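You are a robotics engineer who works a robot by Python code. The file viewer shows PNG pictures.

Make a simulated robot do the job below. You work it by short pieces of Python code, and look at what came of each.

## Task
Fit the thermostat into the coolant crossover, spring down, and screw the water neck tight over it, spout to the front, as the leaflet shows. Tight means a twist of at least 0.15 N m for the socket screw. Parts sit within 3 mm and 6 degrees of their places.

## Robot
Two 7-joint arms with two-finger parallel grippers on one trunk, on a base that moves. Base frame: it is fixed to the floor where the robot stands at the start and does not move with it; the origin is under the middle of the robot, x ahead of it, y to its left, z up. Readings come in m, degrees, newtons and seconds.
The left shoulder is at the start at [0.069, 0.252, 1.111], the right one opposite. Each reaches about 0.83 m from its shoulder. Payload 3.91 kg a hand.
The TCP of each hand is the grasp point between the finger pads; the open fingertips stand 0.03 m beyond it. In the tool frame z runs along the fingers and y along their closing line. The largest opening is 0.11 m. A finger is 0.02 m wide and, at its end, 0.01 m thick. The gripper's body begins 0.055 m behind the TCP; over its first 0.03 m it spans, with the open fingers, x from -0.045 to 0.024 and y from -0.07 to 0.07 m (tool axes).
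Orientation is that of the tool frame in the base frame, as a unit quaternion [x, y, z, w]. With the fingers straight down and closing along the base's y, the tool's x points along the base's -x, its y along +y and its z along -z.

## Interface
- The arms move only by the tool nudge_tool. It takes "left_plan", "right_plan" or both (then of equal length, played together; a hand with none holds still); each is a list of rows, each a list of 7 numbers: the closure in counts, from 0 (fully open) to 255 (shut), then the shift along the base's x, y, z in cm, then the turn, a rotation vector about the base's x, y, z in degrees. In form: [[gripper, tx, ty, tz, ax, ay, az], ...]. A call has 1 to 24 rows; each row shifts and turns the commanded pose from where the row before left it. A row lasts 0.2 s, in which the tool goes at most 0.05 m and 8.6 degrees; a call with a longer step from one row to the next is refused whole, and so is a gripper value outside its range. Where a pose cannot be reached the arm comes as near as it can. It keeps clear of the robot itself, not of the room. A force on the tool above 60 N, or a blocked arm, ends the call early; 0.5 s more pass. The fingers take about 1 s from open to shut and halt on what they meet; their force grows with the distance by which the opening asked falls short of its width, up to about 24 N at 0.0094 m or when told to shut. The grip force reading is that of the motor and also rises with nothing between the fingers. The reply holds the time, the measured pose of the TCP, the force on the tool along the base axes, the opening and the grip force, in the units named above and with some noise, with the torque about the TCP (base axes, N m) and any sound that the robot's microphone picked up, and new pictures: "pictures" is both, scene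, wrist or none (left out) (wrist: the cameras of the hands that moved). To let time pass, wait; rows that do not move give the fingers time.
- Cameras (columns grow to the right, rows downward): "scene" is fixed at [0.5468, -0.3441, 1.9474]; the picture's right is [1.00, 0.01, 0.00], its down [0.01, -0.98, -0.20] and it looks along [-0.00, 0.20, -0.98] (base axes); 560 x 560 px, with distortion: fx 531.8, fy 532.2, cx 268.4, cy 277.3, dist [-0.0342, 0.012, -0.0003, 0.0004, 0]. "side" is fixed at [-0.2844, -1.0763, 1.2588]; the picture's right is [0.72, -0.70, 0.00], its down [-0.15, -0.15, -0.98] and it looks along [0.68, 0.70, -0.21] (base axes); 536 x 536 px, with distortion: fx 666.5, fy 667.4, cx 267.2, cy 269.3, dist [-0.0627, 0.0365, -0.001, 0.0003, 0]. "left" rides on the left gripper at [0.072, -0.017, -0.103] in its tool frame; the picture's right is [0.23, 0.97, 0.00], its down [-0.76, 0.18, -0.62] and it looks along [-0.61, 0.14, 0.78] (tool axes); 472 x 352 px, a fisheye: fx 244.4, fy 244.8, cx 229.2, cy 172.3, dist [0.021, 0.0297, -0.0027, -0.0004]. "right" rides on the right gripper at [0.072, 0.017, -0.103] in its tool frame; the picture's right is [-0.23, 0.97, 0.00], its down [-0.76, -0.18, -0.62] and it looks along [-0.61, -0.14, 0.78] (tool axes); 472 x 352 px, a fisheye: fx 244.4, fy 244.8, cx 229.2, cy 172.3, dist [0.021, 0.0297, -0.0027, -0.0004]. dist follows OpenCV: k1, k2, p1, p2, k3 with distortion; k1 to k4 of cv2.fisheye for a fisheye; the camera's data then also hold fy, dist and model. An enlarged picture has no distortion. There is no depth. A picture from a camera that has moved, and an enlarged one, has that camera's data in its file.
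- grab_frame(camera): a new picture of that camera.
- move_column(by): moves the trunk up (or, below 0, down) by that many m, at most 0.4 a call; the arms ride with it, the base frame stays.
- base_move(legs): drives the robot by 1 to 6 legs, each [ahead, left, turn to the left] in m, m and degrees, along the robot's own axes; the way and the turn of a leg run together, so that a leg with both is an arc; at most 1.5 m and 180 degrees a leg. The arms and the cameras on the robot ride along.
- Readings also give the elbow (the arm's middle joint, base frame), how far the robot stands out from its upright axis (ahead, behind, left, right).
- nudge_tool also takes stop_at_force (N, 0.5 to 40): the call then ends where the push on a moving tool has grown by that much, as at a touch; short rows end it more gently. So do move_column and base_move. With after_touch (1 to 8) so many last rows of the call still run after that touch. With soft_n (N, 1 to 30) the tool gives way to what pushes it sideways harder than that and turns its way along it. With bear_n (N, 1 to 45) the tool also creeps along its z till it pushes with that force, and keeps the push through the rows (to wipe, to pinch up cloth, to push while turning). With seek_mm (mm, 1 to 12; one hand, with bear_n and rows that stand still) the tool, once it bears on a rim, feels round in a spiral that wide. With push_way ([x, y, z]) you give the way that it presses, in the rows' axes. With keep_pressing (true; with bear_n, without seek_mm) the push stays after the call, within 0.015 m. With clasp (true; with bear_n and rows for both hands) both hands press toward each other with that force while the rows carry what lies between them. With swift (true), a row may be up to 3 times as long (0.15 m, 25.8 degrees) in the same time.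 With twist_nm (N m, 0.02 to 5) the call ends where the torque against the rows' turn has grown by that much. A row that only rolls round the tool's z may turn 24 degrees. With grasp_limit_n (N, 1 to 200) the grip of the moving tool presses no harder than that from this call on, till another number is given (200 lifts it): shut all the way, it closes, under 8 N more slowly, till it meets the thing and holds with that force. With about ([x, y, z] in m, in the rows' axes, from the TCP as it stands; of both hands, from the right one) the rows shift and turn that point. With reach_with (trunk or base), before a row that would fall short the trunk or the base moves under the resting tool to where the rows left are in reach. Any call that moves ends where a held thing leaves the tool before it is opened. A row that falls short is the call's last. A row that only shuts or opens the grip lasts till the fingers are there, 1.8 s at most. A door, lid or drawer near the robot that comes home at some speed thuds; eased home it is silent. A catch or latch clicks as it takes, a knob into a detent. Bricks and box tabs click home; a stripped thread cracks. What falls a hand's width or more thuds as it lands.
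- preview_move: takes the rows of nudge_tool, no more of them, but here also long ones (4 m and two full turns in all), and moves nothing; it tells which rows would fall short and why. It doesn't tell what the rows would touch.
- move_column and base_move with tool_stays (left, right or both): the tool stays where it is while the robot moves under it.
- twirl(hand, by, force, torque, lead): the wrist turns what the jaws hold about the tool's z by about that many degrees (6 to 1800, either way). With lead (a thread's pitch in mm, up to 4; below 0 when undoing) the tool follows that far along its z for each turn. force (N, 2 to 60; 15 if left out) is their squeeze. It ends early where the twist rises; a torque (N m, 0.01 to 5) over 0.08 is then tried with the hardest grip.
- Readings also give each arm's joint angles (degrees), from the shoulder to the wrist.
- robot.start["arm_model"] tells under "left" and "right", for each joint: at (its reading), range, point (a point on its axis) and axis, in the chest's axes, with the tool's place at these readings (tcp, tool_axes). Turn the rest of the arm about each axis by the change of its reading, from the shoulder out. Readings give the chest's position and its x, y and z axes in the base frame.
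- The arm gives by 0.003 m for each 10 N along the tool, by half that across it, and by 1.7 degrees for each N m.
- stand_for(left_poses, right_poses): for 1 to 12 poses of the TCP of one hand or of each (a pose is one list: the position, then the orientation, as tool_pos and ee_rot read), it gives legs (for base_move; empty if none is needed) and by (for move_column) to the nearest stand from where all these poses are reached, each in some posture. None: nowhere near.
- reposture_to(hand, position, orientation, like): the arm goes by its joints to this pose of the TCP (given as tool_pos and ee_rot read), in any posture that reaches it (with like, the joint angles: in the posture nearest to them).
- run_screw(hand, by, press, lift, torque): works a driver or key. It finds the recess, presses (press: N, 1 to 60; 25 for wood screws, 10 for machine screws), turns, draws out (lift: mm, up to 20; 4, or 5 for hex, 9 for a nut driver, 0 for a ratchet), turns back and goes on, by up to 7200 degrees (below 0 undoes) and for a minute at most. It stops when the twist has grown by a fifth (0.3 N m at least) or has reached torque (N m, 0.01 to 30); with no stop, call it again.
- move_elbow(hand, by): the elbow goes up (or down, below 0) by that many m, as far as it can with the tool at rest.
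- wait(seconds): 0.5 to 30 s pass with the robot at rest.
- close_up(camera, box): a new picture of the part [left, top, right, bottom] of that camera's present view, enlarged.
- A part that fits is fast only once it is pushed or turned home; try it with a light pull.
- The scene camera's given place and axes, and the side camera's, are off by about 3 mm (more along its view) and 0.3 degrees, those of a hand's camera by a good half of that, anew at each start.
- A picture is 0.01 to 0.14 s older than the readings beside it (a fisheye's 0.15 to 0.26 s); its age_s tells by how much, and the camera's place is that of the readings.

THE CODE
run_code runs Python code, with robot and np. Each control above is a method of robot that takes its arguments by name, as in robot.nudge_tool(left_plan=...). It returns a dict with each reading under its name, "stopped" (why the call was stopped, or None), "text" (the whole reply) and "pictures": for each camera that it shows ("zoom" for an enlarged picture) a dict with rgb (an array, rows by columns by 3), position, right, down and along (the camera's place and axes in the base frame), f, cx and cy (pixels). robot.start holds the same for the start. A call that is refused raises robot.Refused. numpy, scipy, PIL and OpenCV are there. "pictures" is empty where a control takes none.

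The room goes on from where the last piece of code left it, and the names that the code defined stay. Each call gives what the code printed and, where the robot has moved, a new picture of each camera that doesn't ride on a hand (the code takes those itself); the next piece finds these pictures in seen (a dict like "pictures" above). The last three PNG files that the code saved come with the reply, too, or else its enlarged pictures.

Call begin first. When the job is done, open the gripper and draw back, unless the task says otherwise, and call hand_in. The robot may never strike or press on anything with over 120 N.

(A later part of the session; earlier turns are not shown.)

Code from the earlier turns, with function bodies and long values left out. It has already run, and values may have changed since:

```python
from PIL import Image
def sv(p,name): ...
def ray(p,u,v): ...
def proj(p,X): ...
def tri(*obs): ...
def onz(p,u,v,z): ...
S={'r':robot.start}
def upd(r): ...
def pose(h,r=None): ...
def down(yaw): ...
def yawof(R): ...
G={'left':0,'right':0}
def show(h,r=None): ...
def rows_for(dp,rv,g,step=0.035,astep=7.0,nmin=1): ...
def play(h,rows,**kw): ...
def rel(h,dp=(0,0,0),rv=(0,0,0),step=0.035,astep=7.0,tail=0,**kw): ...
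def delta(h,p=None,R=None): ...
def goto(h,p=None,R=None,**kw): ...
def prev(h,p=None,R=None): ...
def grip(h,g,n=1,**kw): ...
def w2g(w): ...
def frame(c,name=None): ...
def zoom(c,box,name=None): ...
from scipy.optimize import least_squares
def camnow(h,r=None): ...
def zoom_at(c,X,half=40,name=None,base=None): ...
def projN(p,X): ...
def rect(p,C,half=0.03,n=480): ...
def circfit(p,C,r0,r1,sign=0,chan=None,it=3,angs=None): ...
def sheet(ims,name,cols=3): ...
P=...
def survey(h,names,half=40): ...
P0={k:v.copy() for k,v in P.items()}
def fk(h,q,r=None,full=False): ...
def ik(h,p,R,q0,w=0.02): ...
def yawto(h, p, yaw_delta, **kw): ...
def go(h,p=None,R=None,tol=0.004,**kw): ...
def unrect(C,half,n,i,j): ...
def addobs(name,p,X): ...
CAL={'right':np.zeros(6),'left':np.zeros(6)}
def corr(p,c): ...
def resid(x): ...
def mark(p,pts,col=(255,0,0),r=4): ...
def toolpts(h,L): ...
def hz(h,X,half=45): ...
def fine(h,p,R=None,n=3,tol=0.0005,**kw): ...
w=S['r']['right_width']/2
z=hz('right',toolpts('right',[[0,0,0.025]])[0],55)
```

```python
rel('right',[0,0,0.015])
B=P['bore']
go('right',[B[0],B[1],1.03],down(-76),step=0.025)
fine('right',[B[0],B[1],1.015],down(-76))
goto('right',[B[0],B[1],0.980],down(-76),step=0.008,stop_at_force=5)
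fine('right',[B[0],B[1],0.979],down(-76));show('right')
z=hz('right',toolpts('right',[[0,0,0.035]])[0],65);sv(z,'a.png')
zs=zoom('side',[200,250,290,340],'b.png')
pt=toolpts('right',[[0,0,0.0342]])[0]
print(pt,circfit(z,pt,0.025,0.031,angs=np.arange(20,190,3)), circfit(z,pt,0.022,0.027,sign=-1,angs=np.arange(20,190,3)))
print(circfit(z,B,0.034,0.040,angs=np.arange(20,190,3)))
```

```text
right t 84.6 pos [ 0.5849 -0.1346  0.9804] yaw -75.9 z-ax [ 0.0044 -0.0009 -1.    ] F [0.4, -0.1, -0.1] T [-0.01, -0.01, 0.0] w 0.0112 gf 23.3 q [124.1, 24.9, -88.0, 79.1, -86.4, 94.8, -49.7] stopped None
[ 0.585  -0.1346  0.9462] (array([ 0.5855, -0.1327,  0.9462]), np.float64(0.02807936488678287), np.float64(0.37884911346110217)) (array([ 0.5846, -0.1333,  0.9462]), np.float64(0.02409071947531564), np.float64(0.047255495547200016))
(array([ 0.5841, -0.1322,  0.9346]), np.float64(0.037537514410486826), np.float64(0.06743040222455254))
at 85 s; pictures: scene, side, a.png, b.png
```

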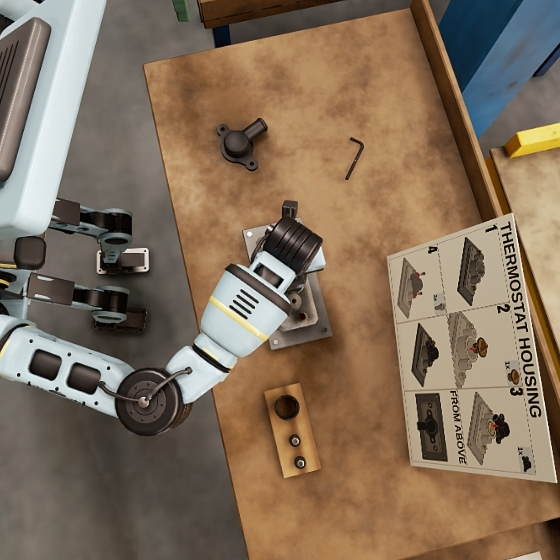

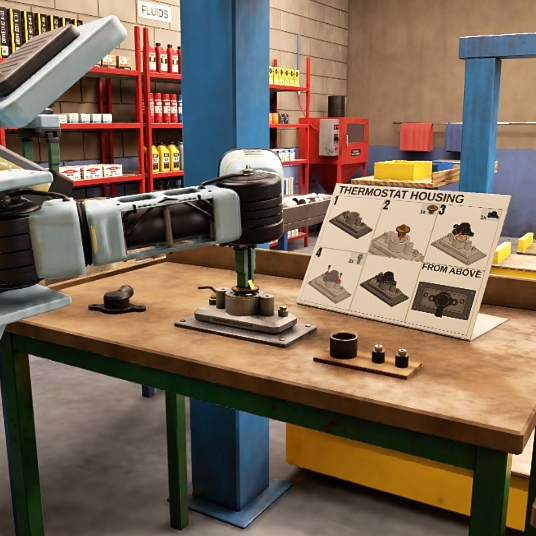

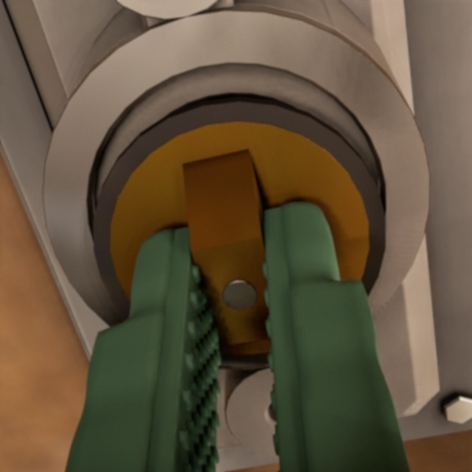

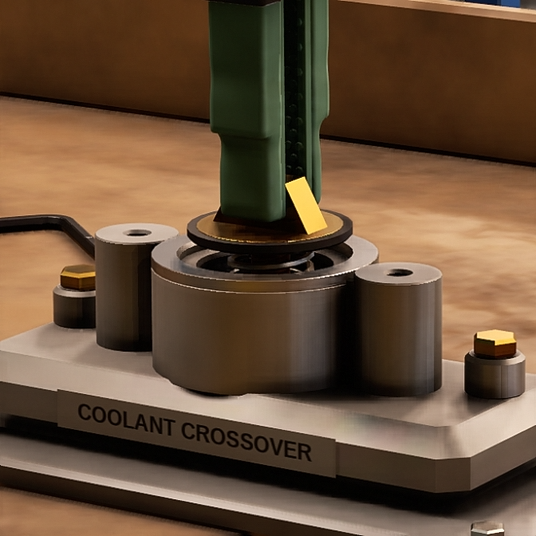

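```python
def chk_th():
    z=hz('right',toolpts('right',[[0,0,0.035]])[0],65);sv(z,'a.png')
    zs=zoom('side',[200,250,290,340],'b.png')
    pt=toolpts('right',[[0,0,0.0342]])[0]
    a=circfit(z,pt,0.022,0.027,sign=-1,angs=np.arange(20,190,3));b=circfit(z,B,0.034,0.040,angs=np.arange(20,190,3))
    print(a,b,'need mm',(b[0]-a[0])*1000);return b[0]-a[0]
rel('right',[-0.0005,0.0011,-0.005],step=0.002,stop_at_force=4,tail=2);show('right')
d=chk_th()
```

```text
right t 85.8 pos [ 0.5842 -0.1318  0.9753] yaw -75.9 z-ax [ 0.0044 -0.0009 -1.    ] F [-0.6, 0.5, 0.4] T [0.02, 0.02, 0.01] w 0.0112 gf 23.4 q [123.7, 24.8, -88.1, 79.4, -86.7, 94.5, -49.4] stopped None
(array([ 0.5847, -0.1317,  0.9411]), np.float64(0.024279186787438345), np.float64(0.052310668030838836)) (array([ 0.5855, -0.1329,  0.9346]), np.float64(0.03827213083301843), np.float64(0.15276534741525544)) need mm [ 0.7768 -1.185  -6.4701]
at 86 s; pictures: scene, side, a.png, b.png
```

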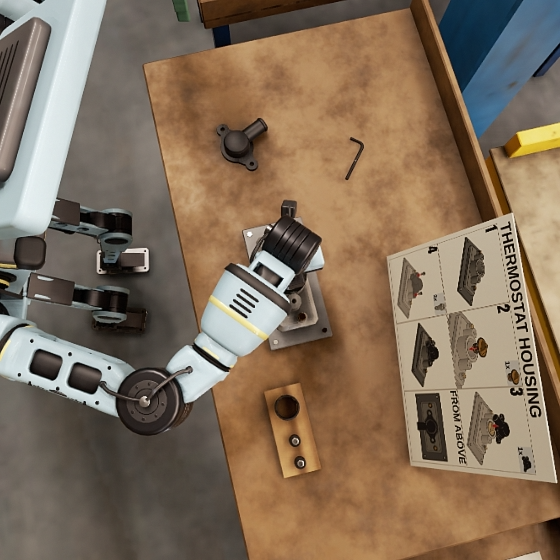

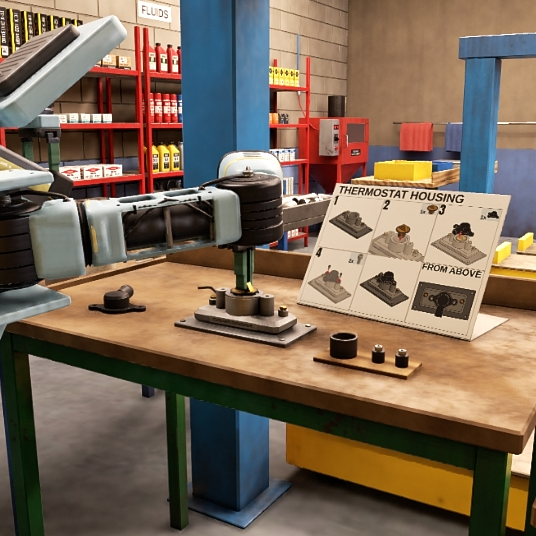

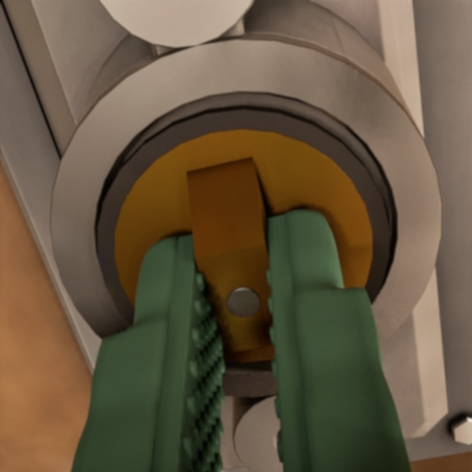

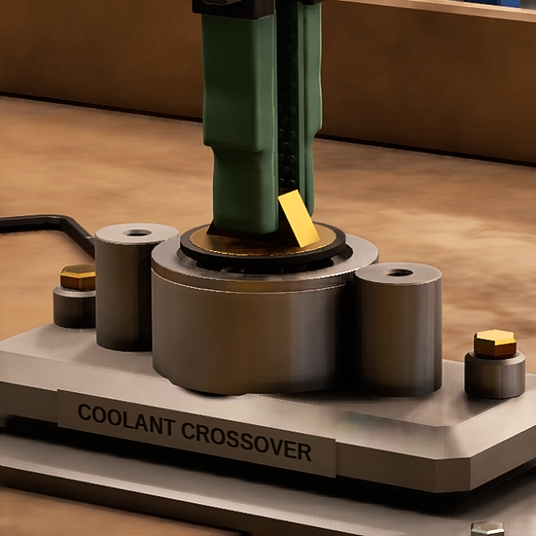

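```python
rel('right',[0.0004,-0.0008,0],tail=2);show('right')
rel('right',[0,0,-0.010],step=0.001,stop_at_force=4);show('right')
upd(robot.wait(seconds=0.5));show('right')
d=chk_th()
```

```text
right t 86.5 pos [ 0.5848 -0.1331  0.9748] yaw -75.9 z-ax [ 0.0044 -0.0009 -1.    ] F [0.0, 0.0, -0.8] T [0.01, 0.03, 0.01] w 0.0112 gf 23.9 q [123.7, 25.0, -88.1, 79.5, -86.7, 94.4, -49.4] stopped None
STOP stopped in row 8 (right hand): the force on the tool changed by as much as was asked; the commanded pose now lies on the row's line, as far along as the tool got
right t 88.7 pos [ 0.5839 -0.1323  0.9694] yaw -75.9 z-ax [ 0.0044 -0.0009 -1.    ] F [0.1, 0.2, -0.1] T [0.03, 0.03, -0.02] w 0.0112 gf 23.8 q [123.2, 24.9, -88.3, 79.4, -87.1, 94.0, -49.6] stopped stopped in row 8 (right hand): the force on the tool changed by as much as was asked; the commanded pose now lies on the row's line, as far along as the tool got
right t 89.2 pos [ 0.5839 -0.1323  0.9694] yaw -75.9 z-ax [ 0.004   0.0019 -1.    ] F [-0.4, 0.0, -0.4] T [-0.01, 0.03, 0.0] w 0.0112 gf 24.1 q [123.2, 24.9, -88.2, 79.4, -87.0, 94.0, -49.6] stopped None
(array([ 0.5846, -0.1339,  0.9352]), np.float64(0.024295904243235352), np.float64(0.0448795228681631)) (array([ 0.5844, -0.1332,  0.9346]), np.float64(0.037702441019043534), np.float64(0.0811234892351409)) need mm [-0.28    0.6925 -0.5701]
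at 89 s; pictures: scene, side, a.png, b.png
```

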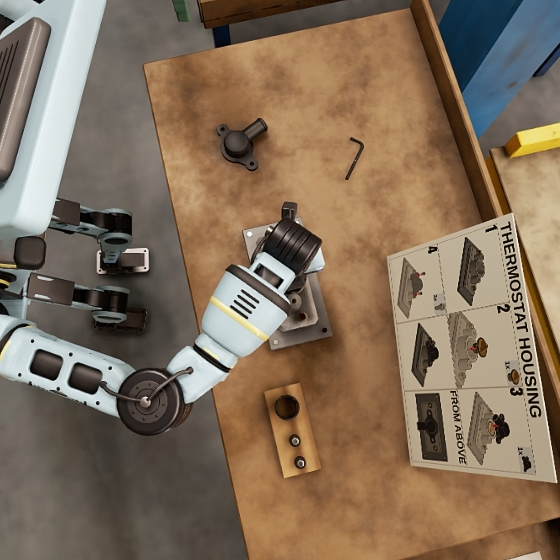

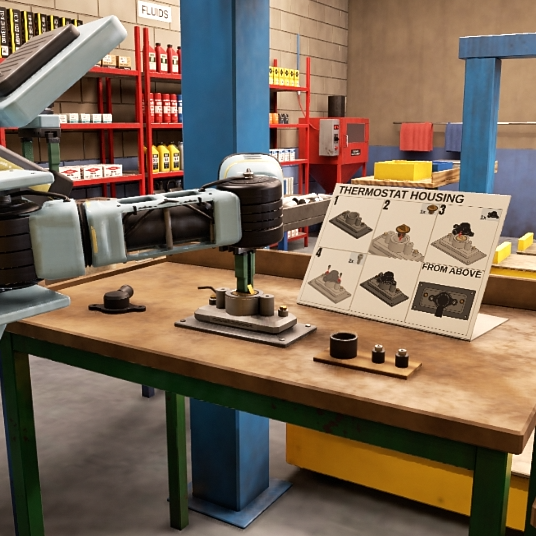

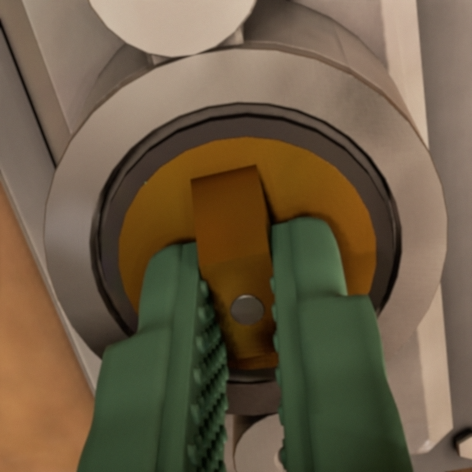

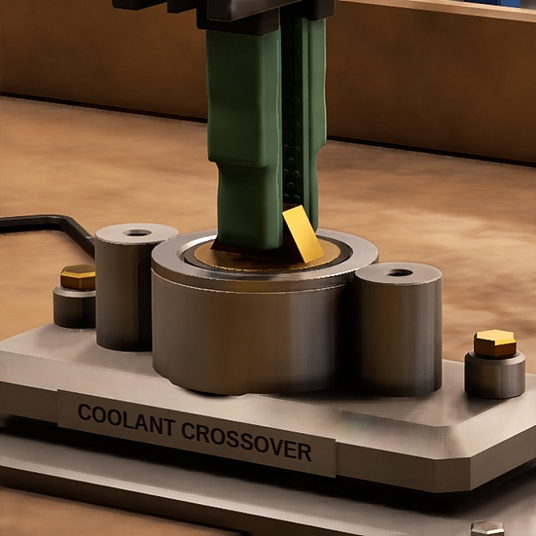

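```python
grip('right',w2g(0.03),2);show('right')
rel('right',[0,0,0.06],step=0.015,tail=2)
grip('right',0)
z=hz('right',B,55);sv(z,'a.png');zoom('side',[200,250,290,340],'b.png')
P['nA']=np.array([0.4435,0.2065,0.868]);P['nB']=np.array([0.5095,0.126,0.868]);P['nT']=np.array([0.4765,0.166,0.896])
prev('right',[0.476,0.166,1.02],down(-50))
print(S['r']['left_tool_pos'],S['r']['left_elbow'])
```

```text
right t 89.9 pos [ 0.5839 -0.1323  0.9694] yaw -75.9 z-ax [ 0.004   0.0019 -1.    ] F [0.3, -0.2, 0.1] T [0.0, 0.03, 0.0] w 0.0303 gf 0.2 q [123.2, 24.9, -88.2, 79.4, -87.0, 94.0, -49.6] stopped None
right hand would fall short: row 7 (row 7: the arm would meet the robot's body; short by 0.029 m and 2.0 degrees; no clear posture reaches the last pose from here; it does with the base 0.071 m ahead and 0.071 to the left; it does with the tool turned by [11.0, 10.0, 0.0] degrees about the base axes; with reach_with the robot looks for a place from which the rows are in reach)
[0.3996, 0.3314, 1.1792] [0.2142, 0.5311, 1.2321]
at 92 s; pictures: scene, side, a.png, b.png
```

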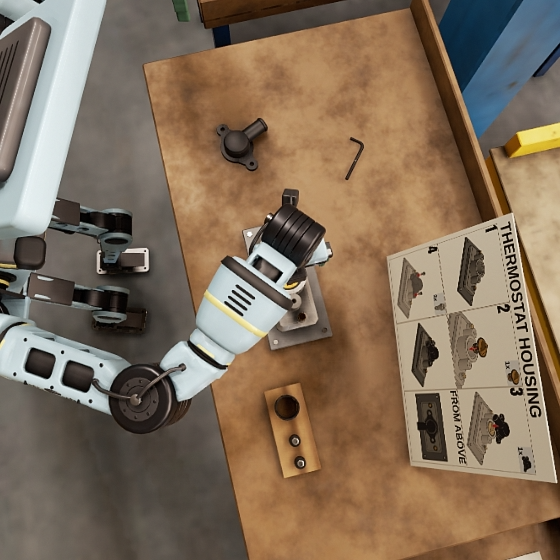

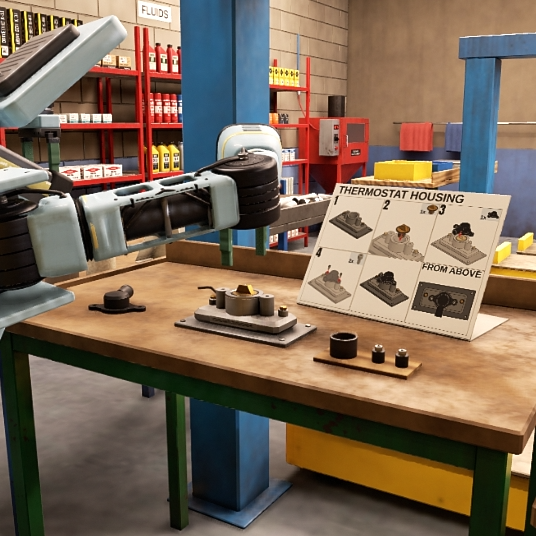

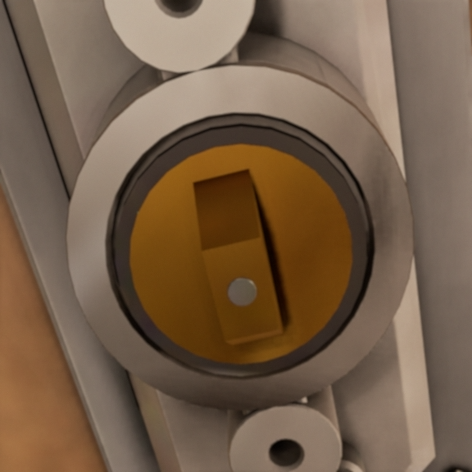

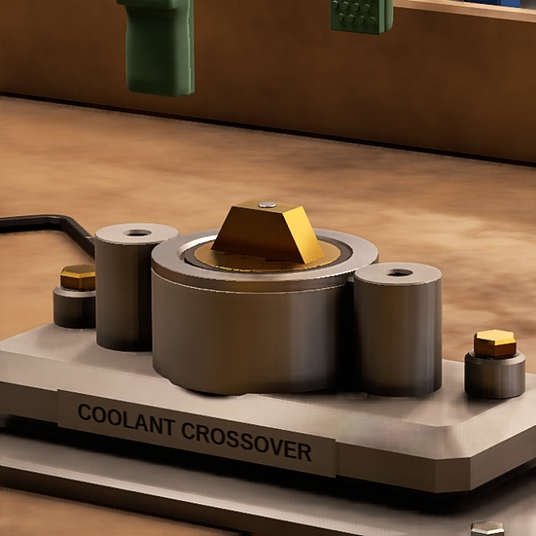

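```python
go('right',[0.52,-0.45,1.09],down(-76));show('right')
for pos,yaw in [([0.476,0.166,1.0],40),([0.585,-0.133,1.02],14),([0.585,-0.133,0.97],14),([0.72,0.15,0.89],0)]:
    print(pos);prev('left',pos,down(yaw))
    q,e=ik('left',np.array(pos),down(yaw),np.array([130,20,-90,60,-80,90,-50.]));print(q.round(0),e)
print(robot.stand_for(left_poses=[[0.476,0.166,0.90]+down(40).as_quat().tolist(),[0.585,-0.133,1.02]+down(14).as_quat().tolist(),[0.585,-0.133,0.97]+down(14).as_quat().tolist()])['text'])
print(robot.stand_for(right_poses=[[0.476,0.166,0.90]+down(-50).as_quat().tolist(),[0.476,0.166,1.0]+down(-50).as_quat().tolist(),[0.585,-0.133,0.97]+down(104).as_quat().tolist()])['text'])
```

```text
right t 95.0 pos [ 0.5232 -0.452   1.0871] yaw -75.9 z-ax [ 0.004   0.0019 -1.    ] F [-0.1, -0.3, 0.3] T [0.03, 0.01, 0.01] w 0.1101 gf 0.0 q [135.3, 61.6, -84.0, 82.2, -84.8, 110.8, -82.2] stopped None
Traceback (most recent call last):
  File "code24", line 2, in <module>
    go('right',[0.52,-0.45,1.09],down(-76));show('right')
    ~~^^^^^^^^^^^^^^^^^^^^^^^^^^^^^^^^^^^^^
  File "code14", line 6, in go
    show(h); raise RuntimeError('not reached %s %s %s'%(dp,rv,r['text'][:300]))
             ^^^^^^^^^^^^^^^^^^^^^^^^^^^^^^^^^^^^^^^^^^^^^^^^^^^^^^^^^^^^^^^^^^
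RuntimeError: not reached [-0.0032  0.002   0.0029] [-0.11    0.2313 -0.1295] time_s: 95.0
left_tool_pos: [0.4, 0.3316, 1.1789]
left_ee_rot: [0.001, 1.0, 0.0, 0.0]
left_contact_force: [-0.8, 0.4, -0.1]
left_torque: [0.03, 0.01, -0.01]
left_width: 0.1101
left_grasp_force: 0.1
left_joint angles: [157.8, 61.6, -90.9, 107.3, -60.5, 115.2, -127.6]
left_elbow: [0.2142, 0.5311, 1.23
at 95 s; pictures: scene, side
```

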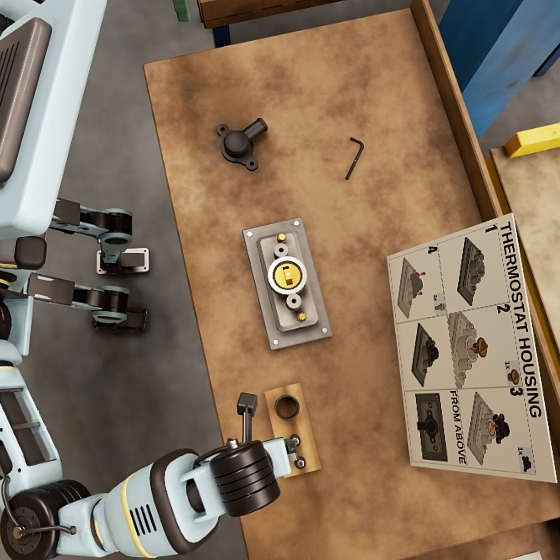

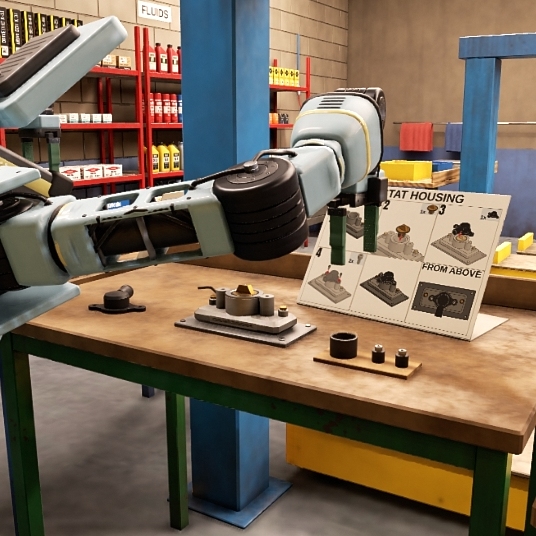

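```python
def go(h,p=None,R=None,tol=0.008,**kw):
    r=goto(h,p,R,**kw)
    dp,rv=delta(h,p,R)
    if np.linalg.norm(dp)>tol or np.linalg.norm(rv)>2.5:
        show(h); raise RuntimeError('not reached %s %s'%(dp,rv))
    return r
for pos,yaw in [([0.476,0.166,1.0],40),([0.585,-0.133,1.02],14),([0.585,-0.133,0.97],14),([0.72,0.15,0.89],0)]:
    print(pos);prev('left',pos,down(yaw))
    q,e=ik('left',np.array(pos),down(yaw),np.array([130,20,-90,60,-80,90,-50.]));print(q.round(0),e)
print(robot.stand_for(left_poses=[[0.476,0.166,0.90]+down(40).as_quat().tolist(),[0.585,-0.133,1.02]+down(14).as_quat().tolist(),[0.585,-0.133,0.97]+down(14).as_quat().tolist()])['text'])
print(robot.stand_for(right_poses=[[0.476,0.166,0.90]+down(-50).as_quat().tolist(),[0.476,0.166,1.0]+down(-50).as_quat().tolist(),[0.585,-0.133,0.97]+down(104).as_quat().tolist()])['text'])
```

```text
[0.476, 0.166, 1.0]
every row is in reach
[130.  40. -90. 108. -80.  94. -71.] 0.007510810532360028
[0.585, -0.133, 1.02]
left hand would fall short: row 10, 11 (row 10: the arm would meet the robot's body; short by 0.009 m and 0.0 degrees; no clear posture reaches the last pose from here; it does with the base 0.1 m ahead and 0.0 to the left; it does with the tool turned by [-29.0, -7.0, 0.0] degrees about the base axes; with reach_with the robot looks for a place from which the rows are in reach)
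[ 130.  -23.  -90.   27.  -82.   95. -115.] 10.030813836264889
[0.585, -0.133, 0.97]
left hand would fall short: row 11 (row 11: the arm would meet the robot's body; short by 0.048 m and 1.0 degrees; no clear posture reaches the last pose from here; it does with the base 0.1 m ahead and 0.0 to the left; it does with the tool turned by [-8.0, -13.0, 0.0] degrees about the base axes; with reach_with the robot looks for a place from which the rows are in reach)
[ 125.  -23.  -90.   28.  -86.   92. -115.] 6.6239855816883075
[0.72, 0.15, 0.89]
left hand would fall short: row 10 (row 10: the arm is stretched; short by 0.022 m and 0.0 degrees; the last pose is in reach with the trunk moved by -0.15 m; with reach_with the robot looks for a place from which the rows are in reach)
[ 117.   -4.  -96.   11.  -85.   84. -165.] 11.163920252264283
legs: [[0.075, -0.15, 0.0]]
by: 0.0
legs: [[0.075, 0.075, 0.0]]
by: 0.0
at 95 s; pictures: scene, side
```

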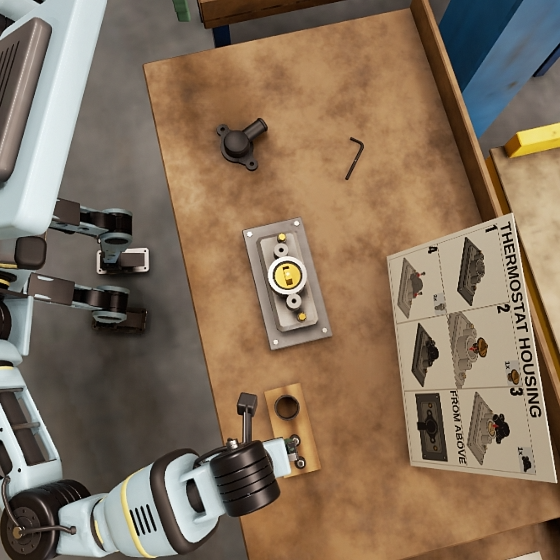

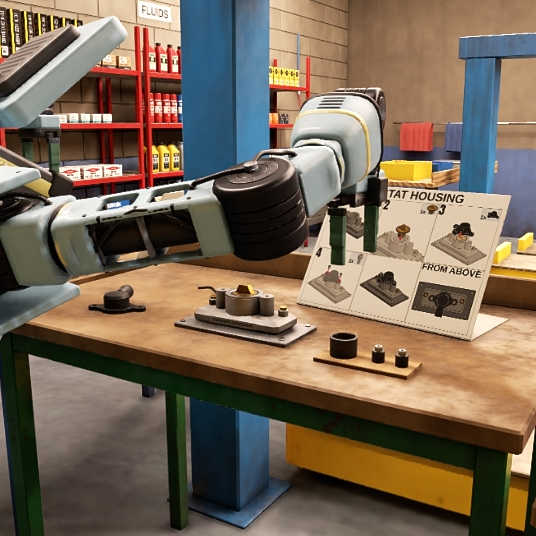

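```python
r=upd(robot.base_move(legs=[[0.075,-0.14,0]]));print(r['text'])
```

```text
time_s: 97.2
left_tool_pos: [0.4753, 0.1917, 1.1798]
left_ee_rot: [0.0, 1.0, 0.0, 0.0]
left_contact_force: [0.1, -0.4, 0.3]
left_torque: [0.03, -0.01, 0.01]
left_width: 0.1101
left_grasp_force: 0.2
left_joint angles: [157.8, 61.6, -90.9, 107.3, -60.5, 115.2, -127.6]
left_elbow: [0.2894, 0.3912, 1.2257]
right_tool_pos: [0.599, -0.591, 1.088]
right_ee_rot: [0.614, 0.789, 0.002, 0.001]
right_contact_force: [-0.4, 0.2, 1.0]
right_torque: [0.02, -0.01, -0.03]
right_width: 0.1101
right_grasp_force: 0.1
right_joint angles: [135.3, 61.6, -84.0, 82.2, -84.8, 110.8, -82.1]
right_elbow: [0.3237, -0.6725, 1.1638]
trunk travel left (down, up): [-0.375, 0.14]
robot x, y, heading: [0.0731, -0.1422, 0.3]
stands out: [0.593, 0.299, 0.598, 0.596]
chest position: [0.1264, -0.1402, 1.119]
chest axes: [[0.8746, 0.0013, -0.4849], [-0.0014, 1.0, 0.0002], [0.4849, 0.0005, 0.8746]]
at 97 s; pictures: scene, side
```

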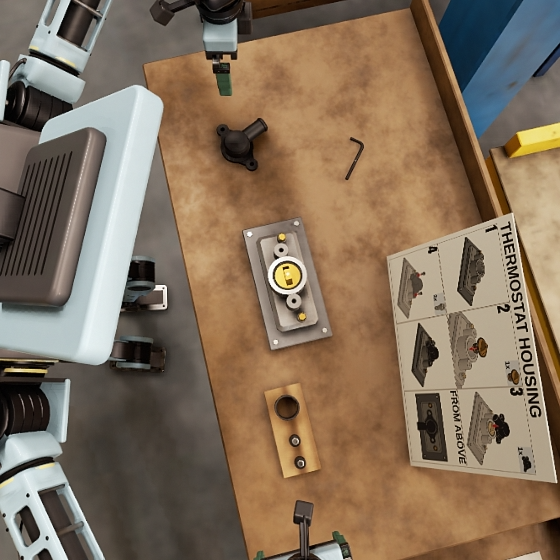

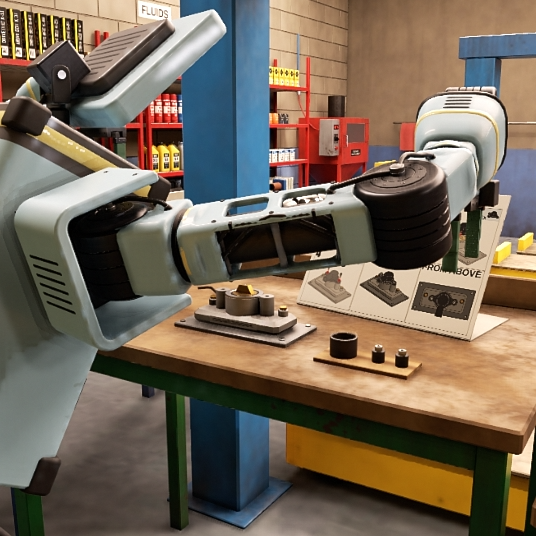

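```python
VN=[]
for pos,yaw in [([0.476,0.166,1.0],40),([0.476,0.166,0.98],130),([0.476,0.166,0.98],219)]:
    go('left',pos,down(yaw)); show('left')
    VN.append(survey('left',['nA','nB','nT'],50))
P0.update({n:P[n].copy() for n in ['nA','nB','nT']})
sheet([rect(v[n],P0[n],0.04 if n=='nT' else 0.02,320) for v in VN for n in ['nA','nT','nB']],'b.png')
frame('left','a.png');
```

```text
left t 98.9 pos [0.4758 0.1644 0.9984] yaw 40.4 z-ax [ 0.0012  0.0026 -1.    ] F [0.0, 0.5, 0.4] T [-0.01, -0.01, 0.0] w 0.1101 gf 0.1 q [143.6, 67.6, -103.5, 126.3, -77.1, 92.2, -81.8] stopped None
left t 102.4 pos [0.4767 0.1662 0.9816] yaw 129.9 z-ax [ 0.0018 -0.0008 -1.    ] F [-0.7, 0.2, -0.7] T [0.03, 0.0, 0.02] w 0.1101 gf 0.1 q [146.0, 67.7, -108.2, 126.5, -78.1, 89.3, 7.1] stopped None
left t 106.0 pos [0.4753 0.1682 0.9797] yaw -141.4 z-ax [ 0.0038  0.0013 -1.    ] F [0.1, 0.1, 0.4] T [0.02, 0.0, -0.01] w 0.1101 gf 0.0 q [149.0, 67.5, -112.1, 126.9, -77.9, 87.9, 95.8] stopped None
at 106 s; pictures: scene, side, b.png, a.png
```

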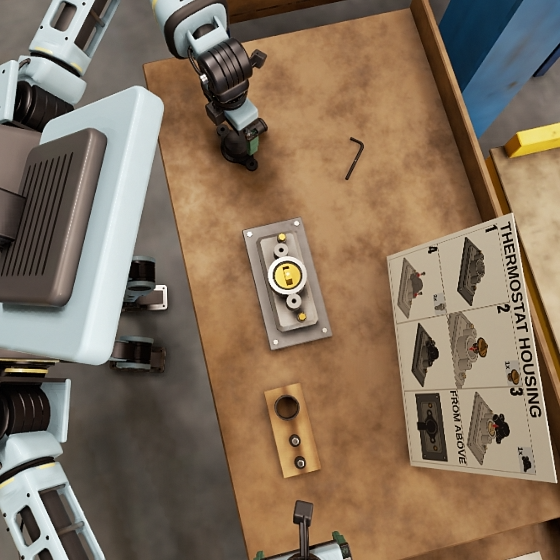

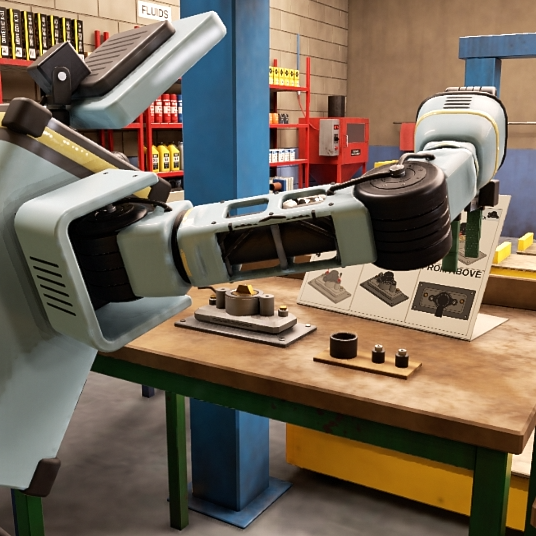

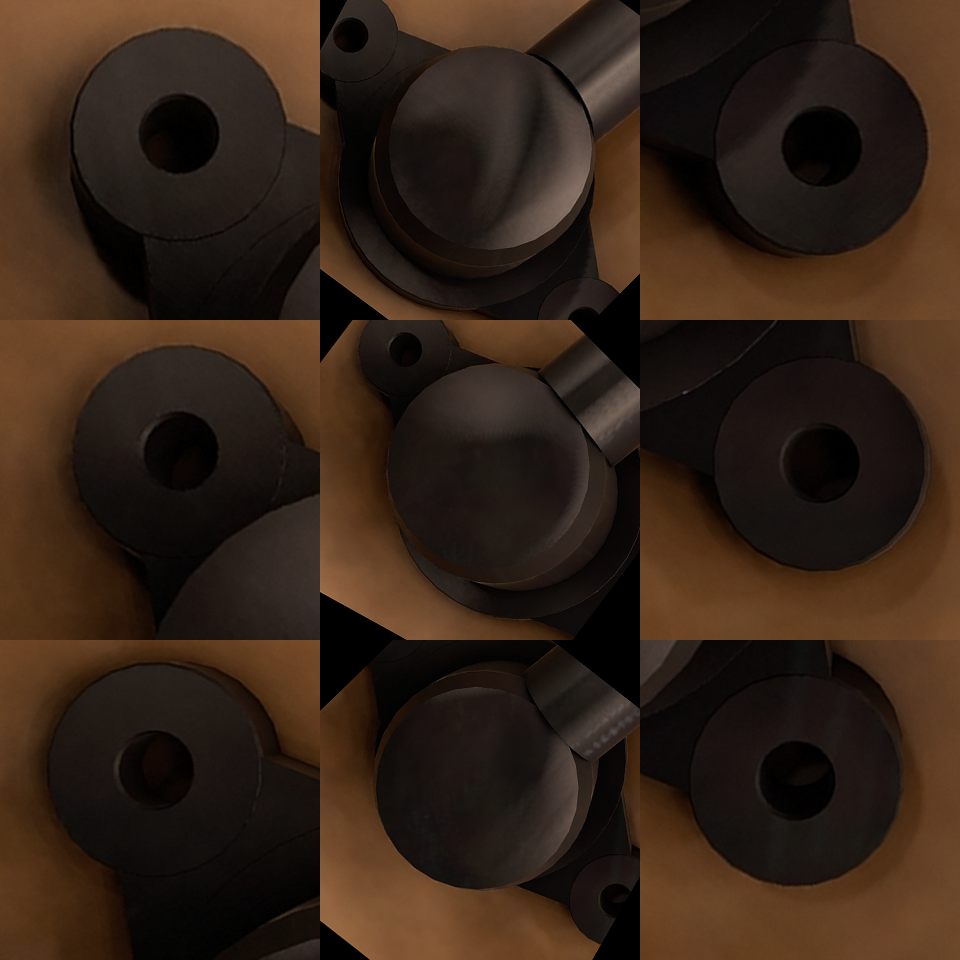

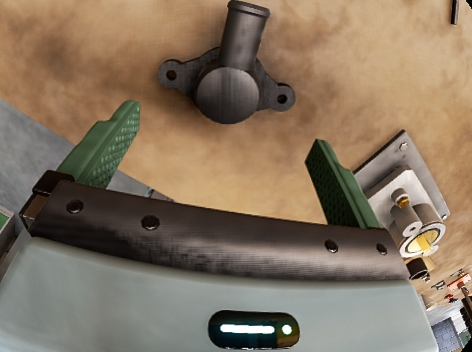

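```python
OBSL=[]
def addo(L,name,p,X):
    u,v=projN(p,np.array(X));L.append((name,p,float(u),float(v)))
for v,d in zip(VN,[{'nA':(179,134),'nB':(181,146),'nT':(170,148)},{'nA':(179,131),'nB':(180,143),'nT':(168,146)},{'nA':(153,129),'nB':(156,140),'nT':(157,148)}]):
    for n,ij in d.items(): addo(OBSL,n,v[n],unrect(P0[n],0.04 if n=='nT' else 0.02,320,*ij))
go('left',[0.50,0.12,1.04],down(194))
VL=[];P1={k:v.copy() for k,v in P.items()}
for pos,yaw in [([0.585,-0.133,1.025],194),([0.585,-0.12,1.025],104),([0.59,-0.133,1.025],14)]:
    go('left',pos,down(yaw)); show('left')
    VL.append(survey('left',['hL','hR'],40))
sheet([rect(v[n],P1[n],0.02,320) for n in ['hL','hR'] for v in VL],'b.png')
```

```text
left t 109.9 pos [ 0.587  -0.1331  1.0251] yaw -165.9 z-ax [-0.0005  0.004  -1.    ] F [0.3, -0.3, -1.2] T [0.0, -0.01, -0.01] w 0.1101 gf 0.0 q [140.8, 10.6, -102.0, 83.7, -67.6, 85.3, 83.9] stopped None
left t 113.5 pos [ 0.5834 -0.1199  1.0228] yaw 104.0 z-ax [-0.0028 -0.0003 -1.    ] F [0.3, 1.3, -0.6] T [-0.01, 0.05, 0.02] w 0.1101 gf 0.0 q [135.3, 13.9, -94.1, 86.3, -74.0, 91.0, -4.1] stopped None
left t 116.9 pos [ 0.5896 -0.1332  1.0261] yaw 13.8 z-ax [-0.0005  0.004  -1.    ] F [0.3, 0.2, -0.4] T [0.0, -0.04, 0.01] w 0.1101 gf 0.0 q [130.1, 11.4, -87.5, 82.9, -79.5, 96.2, -93.9] stopped None
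at 117 s; pictures: scene, side, b.png
```

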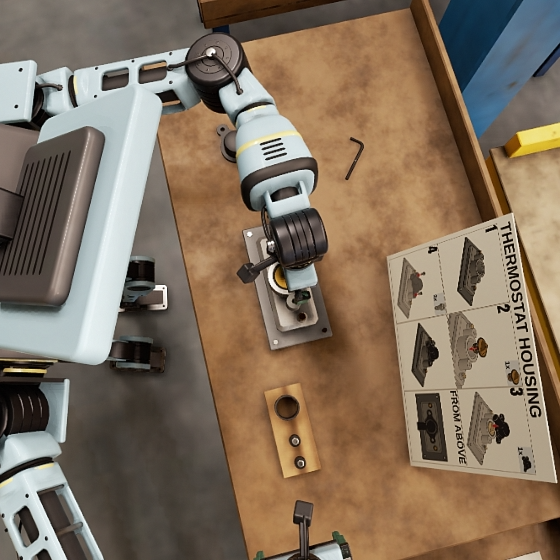

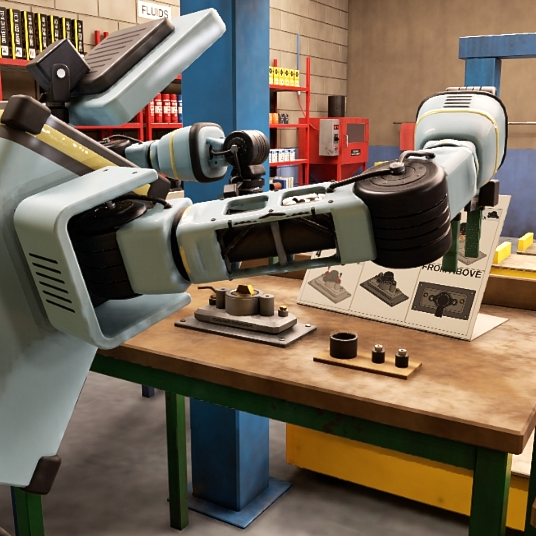

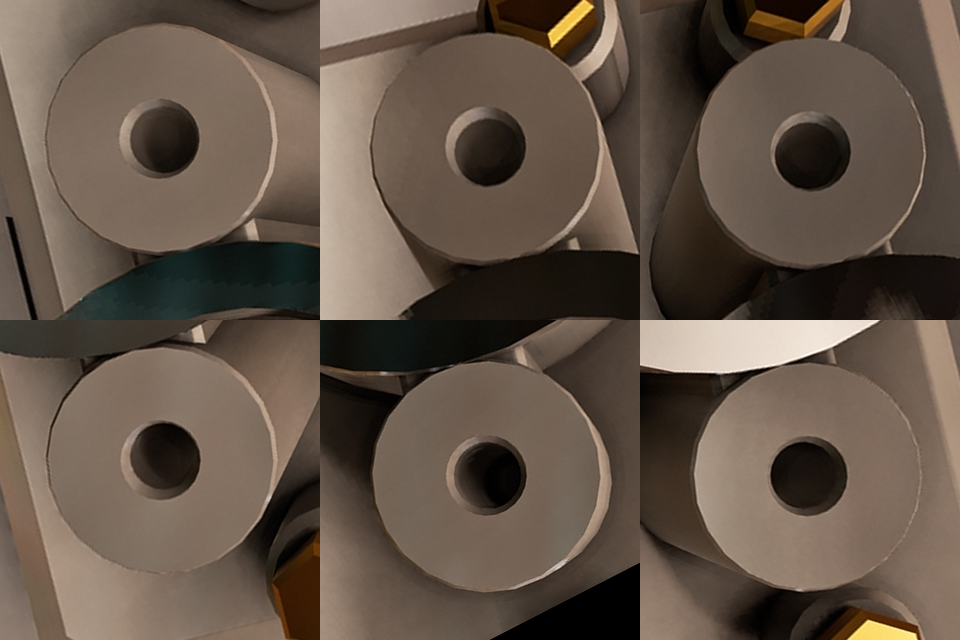

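```python
for v,d in zip(VL,[{'hL':(160,139),'hR':(160,140)},{'hL':(165,147),'hR':(165,156)},{'hL':(170,151),'hR':(168,156)}]):
    for n,ij in d.items(): addo(OBSL,n,v[n],unrect(P1[n],0.02,320,*ij))
nm=['nA','nB','nT','hL','hR']
def residL(x):
    out=[];X={n:x[6+3*i:][:3] for i,n in enumerate(nm)}
    for n,p,u,v in OBSL:
        q=corr(p,x[:6]);uu,vv=projN(q,X[n]/1000);d=np.linalg.norm(X[n]/1000-q['position'])*1000/p['f']
        out+= [(uu-u)*d/0.6,(vv-v)*d/0.6]
    return np.r_[out,x[:3]/1.8,x[3:6]/0.18,(X['hL'][2]-934.6)/1.5,(X['hL'][2]-X['hR'][2])/0.1,(X['nA'][2]-X['nB'][2])/0.1]
s=least_squares(residL,np.r_[np.zeros(6),np.concatenate([P1[n] for n in nm])*1000])
cov=np.linalg.inv(s.jac.T@s.jac);print(s.x[:6],np.sqrt(np.diag(cov))[:6]);print(s.x[6:].reshape(-1,3));print(np.sqrt(np.diag(cov))[6:].reshape(-1,3));print((s.fun[:-9]*0.6).round(2))
CAL['left']=s.x[:6].copy()
PL={n:s.x[6+3*i:][:3]/1000 for i,n in enumerate(nm)}
d=PL['nA']-PL['nB'];print(np.linalg.norm(d),np.degrees(np.arctan2(d[1],d[0])),(PL['nA']+PL['nB'])/2)
d=PL['hL']-PL['hR'];print(np.linalg.norm(d),np.degrees(np.arctan2(d[1],d[0])),(PL['hL']+PL['hR'])/2)
```

```text
[ 0.6929  0.0312  0.2771 -0.0035  0.0936  0.0087] [0.631  0.9292 1.6782 0.1676 0.162  0.1749]
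[[ 444.7943  209.4853  869.105 ]
 [ 510.8592  127.8873  869.1026]
 [ 477.7996  168.6461  897.8465]
 [ 572.7369  -80.8687  934.8662]
 [ 597.8638 -182.4719  934.8643]]
[[0.5168 0.5722 1.8311]
 [0.4641 0.5082 1.8311]
 [0.3492 0.349  1.731 ]
 [0.4073 0.6318 1.4288]
 [0.3685 0.6332 1.432 ]]
[ 0.04 -0.55 -0.28 -0.58 -0.12 -0.41 -0.01  0.98 -0.14  1.1   0.03  0.84  0.8  -0.62  1.1  -0.39  0.67 -0.45  0.01  0.2   0.44  0.4  -0.79  0.13
 -1.03  0.61 -0.08 -0.57 -0.47 -0.73]
0.10498949529087263 128.99500331402 [0.4778 0.1687 0.8691]
0.10466406248300567 103.8907505107122 [ 0.5853 -0.1317  0.9349]
at 117 s; pictures: none, as the robot has not moved
```

```python
N=(PL['nA']+PL['nB'])/2
go('left',[0.50,0.10,1.03],down(39))
G['left']=w2g(0.078)
go('left',[N[0],N[1],0.96],down(39),step=0.02)
fine('left',[N[0],N[1],0.945],down(39));show('left')
goto('left',[N[0],N[1],0.904],down(39),step=0.006,stop_at_force=5);fine('left',[N[0],N[1],0.904],down(39),n=2);show('left')
def bright(im,g=0.6): return (255*(im/255.)**g).astype('u1')
z=hz('left',N+[0,0,0.01],110);Image.fromarray(bright(mark(z,[PL['nA'],PL['nB'],PL['nT']]+toolpts('left',[[sx*0.01,sy*S['r']['left_width']/2,0.03] for sx in(-1,1) for sy in(-1,1)])))).save('a.png')
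```

```text
left t 122.8 pos [0.4777 0.1677 0.9456] yaw 38.6 z-ax [-0.0051  0.0025 -1.    ] F [-0.5, 0.7, -0.1] T [0.02, -0.01, 0.01] w 0.0777 gf 0.1 q [125.2, 69.2, -91.8, 127.1, -85.8, 92.1, -83.4] stopped None
left t 125.8 pos [0.4769 0.1678 0.903 ] yaw 38.8 z-ax [-0.0026  0.0012 -1.    ] F [-0.5, -0.3, 0.9] T [-0.01, 0.0, 0.0] w 0.0777 gf 0.1 q [122.4, 69.2, -96.5, 127.3, -91.1, 86.7, -83.3] stopped None
at 126 s; pictures: scene, side, a.png
```

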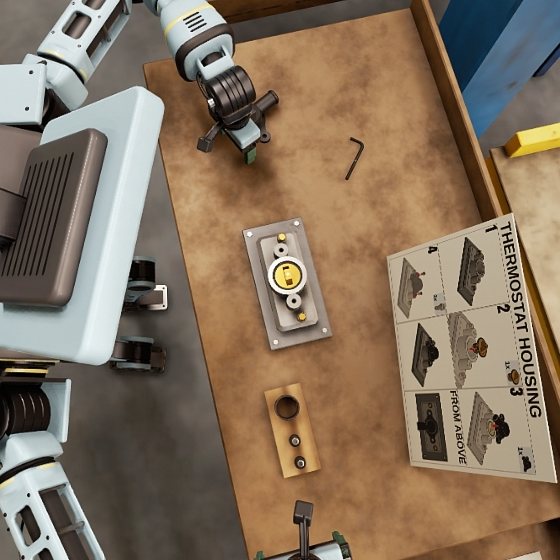

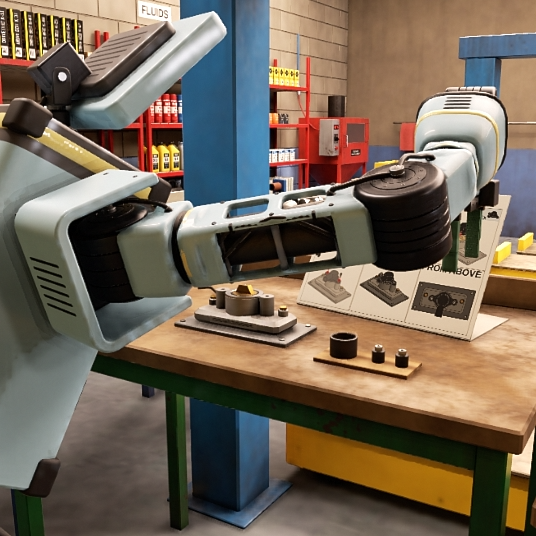

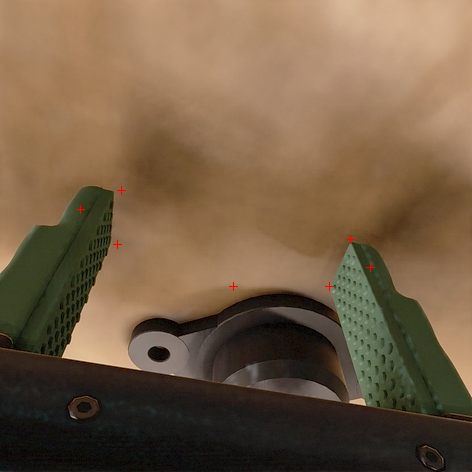

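```python
print(S['r']['text'])
zoom('scene',[190,70,300,180],'a.png');frame('left','b.png')
import os;print(sorted(os.listdir('.'))[-20:])
print(N,PL)
```

```text
time_s: 125.8
left_tool_pos: [0.4769, 0.1678, 0.903]
left_ee_rot: [-0.332, 0.943, 0.001, -0.001]
left_contact_force: [-0.5, -0.3, 0.9]
left_torque: [-0.01, 0.0, 0.0]
left_width: 0.0777
left_grasp_force: 0.1
left_joint angles: [122.4, 69.2, -96.5, 127.3, -91.1, 86.7, -83.3]
left_elbow: [0.2905, 0.4099, 1.1137]
right_tool_pos: [0.5979, -0.5908, 1.0889]
right_ee_rot: [0.615, 0.789, 0.002, 0.001]
right_contact_force: [-0.2, 0.1, 0.0]
right_torque: [-0.02, 0.03, 0.01]
right_width: 0.1101
right_grasp_force: 0.1
right_joint angles: [135.6, 61.5, -83.9, 82.1, -84.8, 111.2, -82.1]
right_elbow: [0.3229, -0.6705, 1.1638]
left joints allow a turn about the tool's z of: [80.0, -250.0]
trunk travel left (down, up): [-0.375, 0.14]
robot x, y, heading: [0.0732, -0.1424, 0.3]
stands out: [0.593, 0.3, 0.62, 0.595]
chest position: [0.128, -0.1409, 1.1174]
chest axes: [[0.8731, 0.0013, -0.4876], [-0.0014, 1.0, 0.0], [0.4876, 0.0007, 0.8731]]
['.link', '.mark', '.new', '.shown', 'a.png', 'b.png', 'c.png', 'now.json', 'pics', 'printed.txt']
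[0.4778 0.1687 0.8691] {'nA': array([0.4448, 0.2095, 0.8691]), 'nB': array([0.5109, 0.1279, 0.8691]), 'nT': array([0.4778, 0.1686, 0.8978]), 'hL': array([ 0.5727, -0.0809,  0.9349]), 'hR': array([ 0.5979, -0.1825,  0.9349])}
at 126 s; pictures: a.png, b.png
```

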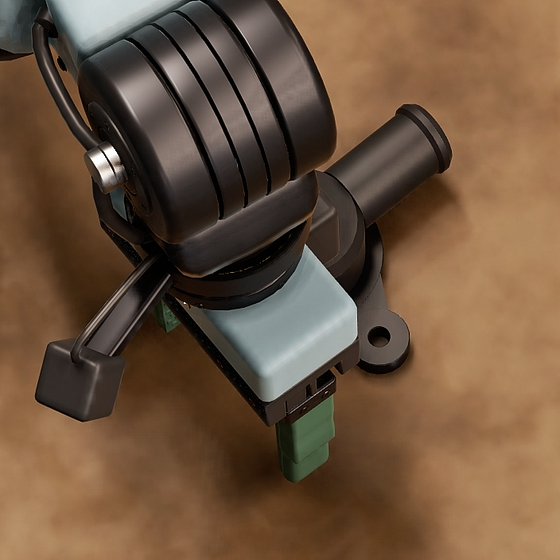

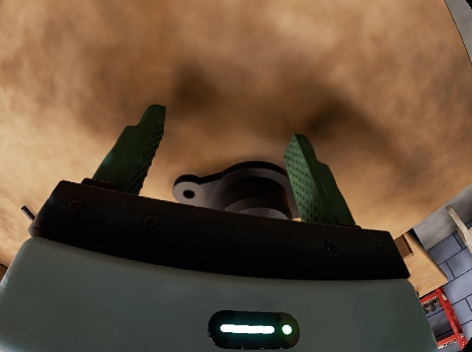

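```python
rel('left',[0,0,0.075],step=0.015)
N2=N+[0.029,0.068,0]
go('left',[N2[0],N2[1],0.975],down(39),step=0.02,tail=2);show('left')
upd(robot.wait(seconds=1.0))
za=hz('left',PL['nA']+[0.029,0.068,0],45);zb=hz('left',PL['nB']+[0.029,0.068,0],45);zt=hz('left',N2,100)
sheet([bright(rect(za,PL['nA']+[0.029,0.068,0],0.02,320)),bright(rect(zt,N2,0.08,320)),bright(rect(zb,PL['nB']+[0.029,0.068,0],0.02,320))],'a.png')
```

```text
left t 128.5 pos [0.5064 0.2389 0.9751] yaw 38.8 z-ax [ 0.0019  0.0007 -1.    ] F [0.3, -0.6, -0.7] T [-0.02, 0.0, 0.0] w 0.0777 gf 0.0 q [126.0, 74.3, -88.7, 116.8, -84.6, 96.4, -98.5] stopped None
at 130 s; pictures: scene, side, a.png
```

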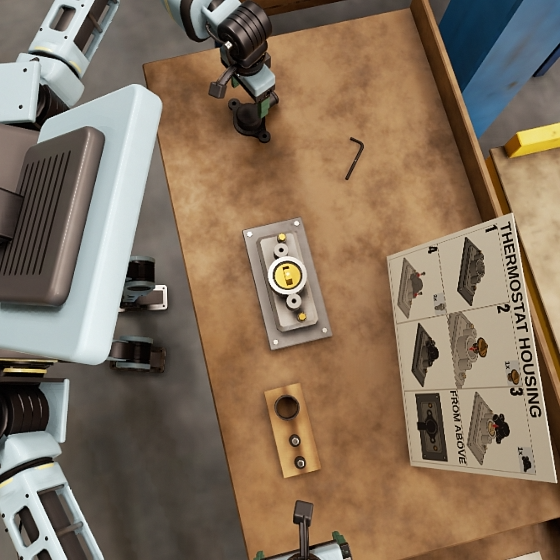

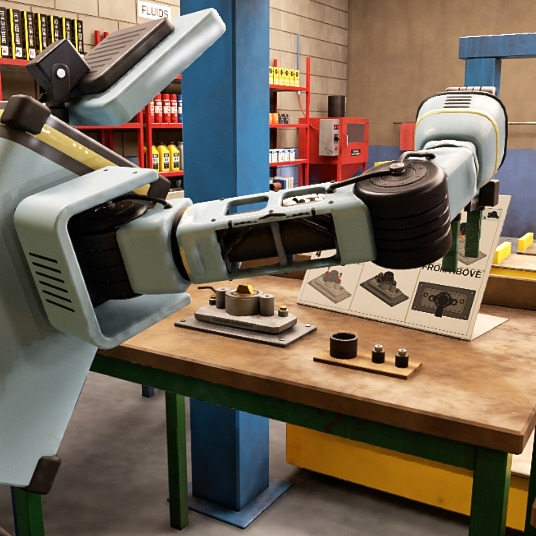

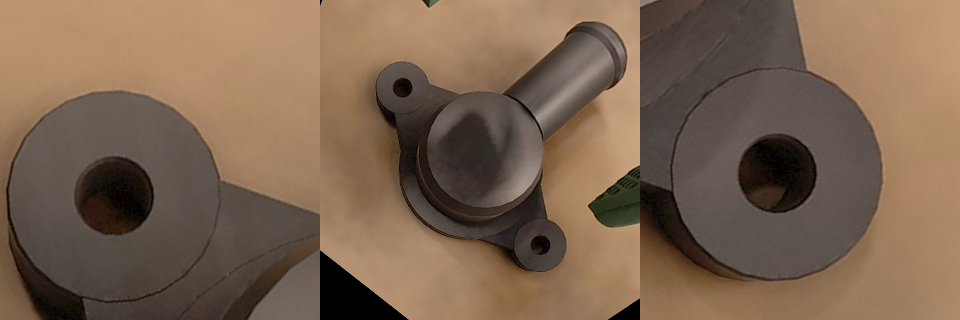

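```python
A=unrect(PL['nA']+[0.029,0.068,0],0.02,320,114,196);Bn=unrect(PL['nB']+[0.029,0.068,0],0.02,320,137,173)
N=(A+Bn)/2;d=A-Bn;ny=np.degrees(np.arctan2(d[1],d[0]))-90;print(N,np.linalg.norm(d),ny)
goto('left',[N[0],N[1],0.94],down(ny),step=0.008,stop_at_force=5);fine('left',[N[0],N[1],0.94],down(ny),n=2);show('left')
z=hz('left',N+[0,0,0.01],110);Image.fromarray(bright(mark(z,[A,Bn,N+[0,0,0.0287]]+toolpts('left',[[sx*0.01,sy*S['r']['left_width']/2,0.03] for sx in(-1,1) for sy in(-1,1)])))).save('a.png')
```

```text
[0.5026 0.2336 0.8691] 0.1046422981708922 41.20955956428543
left t 132.4 pos [0.5027 0.2339 0.9391] yaw 41.2 z-ax [ 0.0044 -0.0005 -1.    ] F [-0.9, -0.3, 0.3] T [-0.03, 0.02, 0.0] w 0.0777 gf 0.1 q [121.8, 74.8, -90.2, 118.6, -88.2, 91.8, -95.2] stopped None
at 132 s; pictures: scene, side, a.png
```

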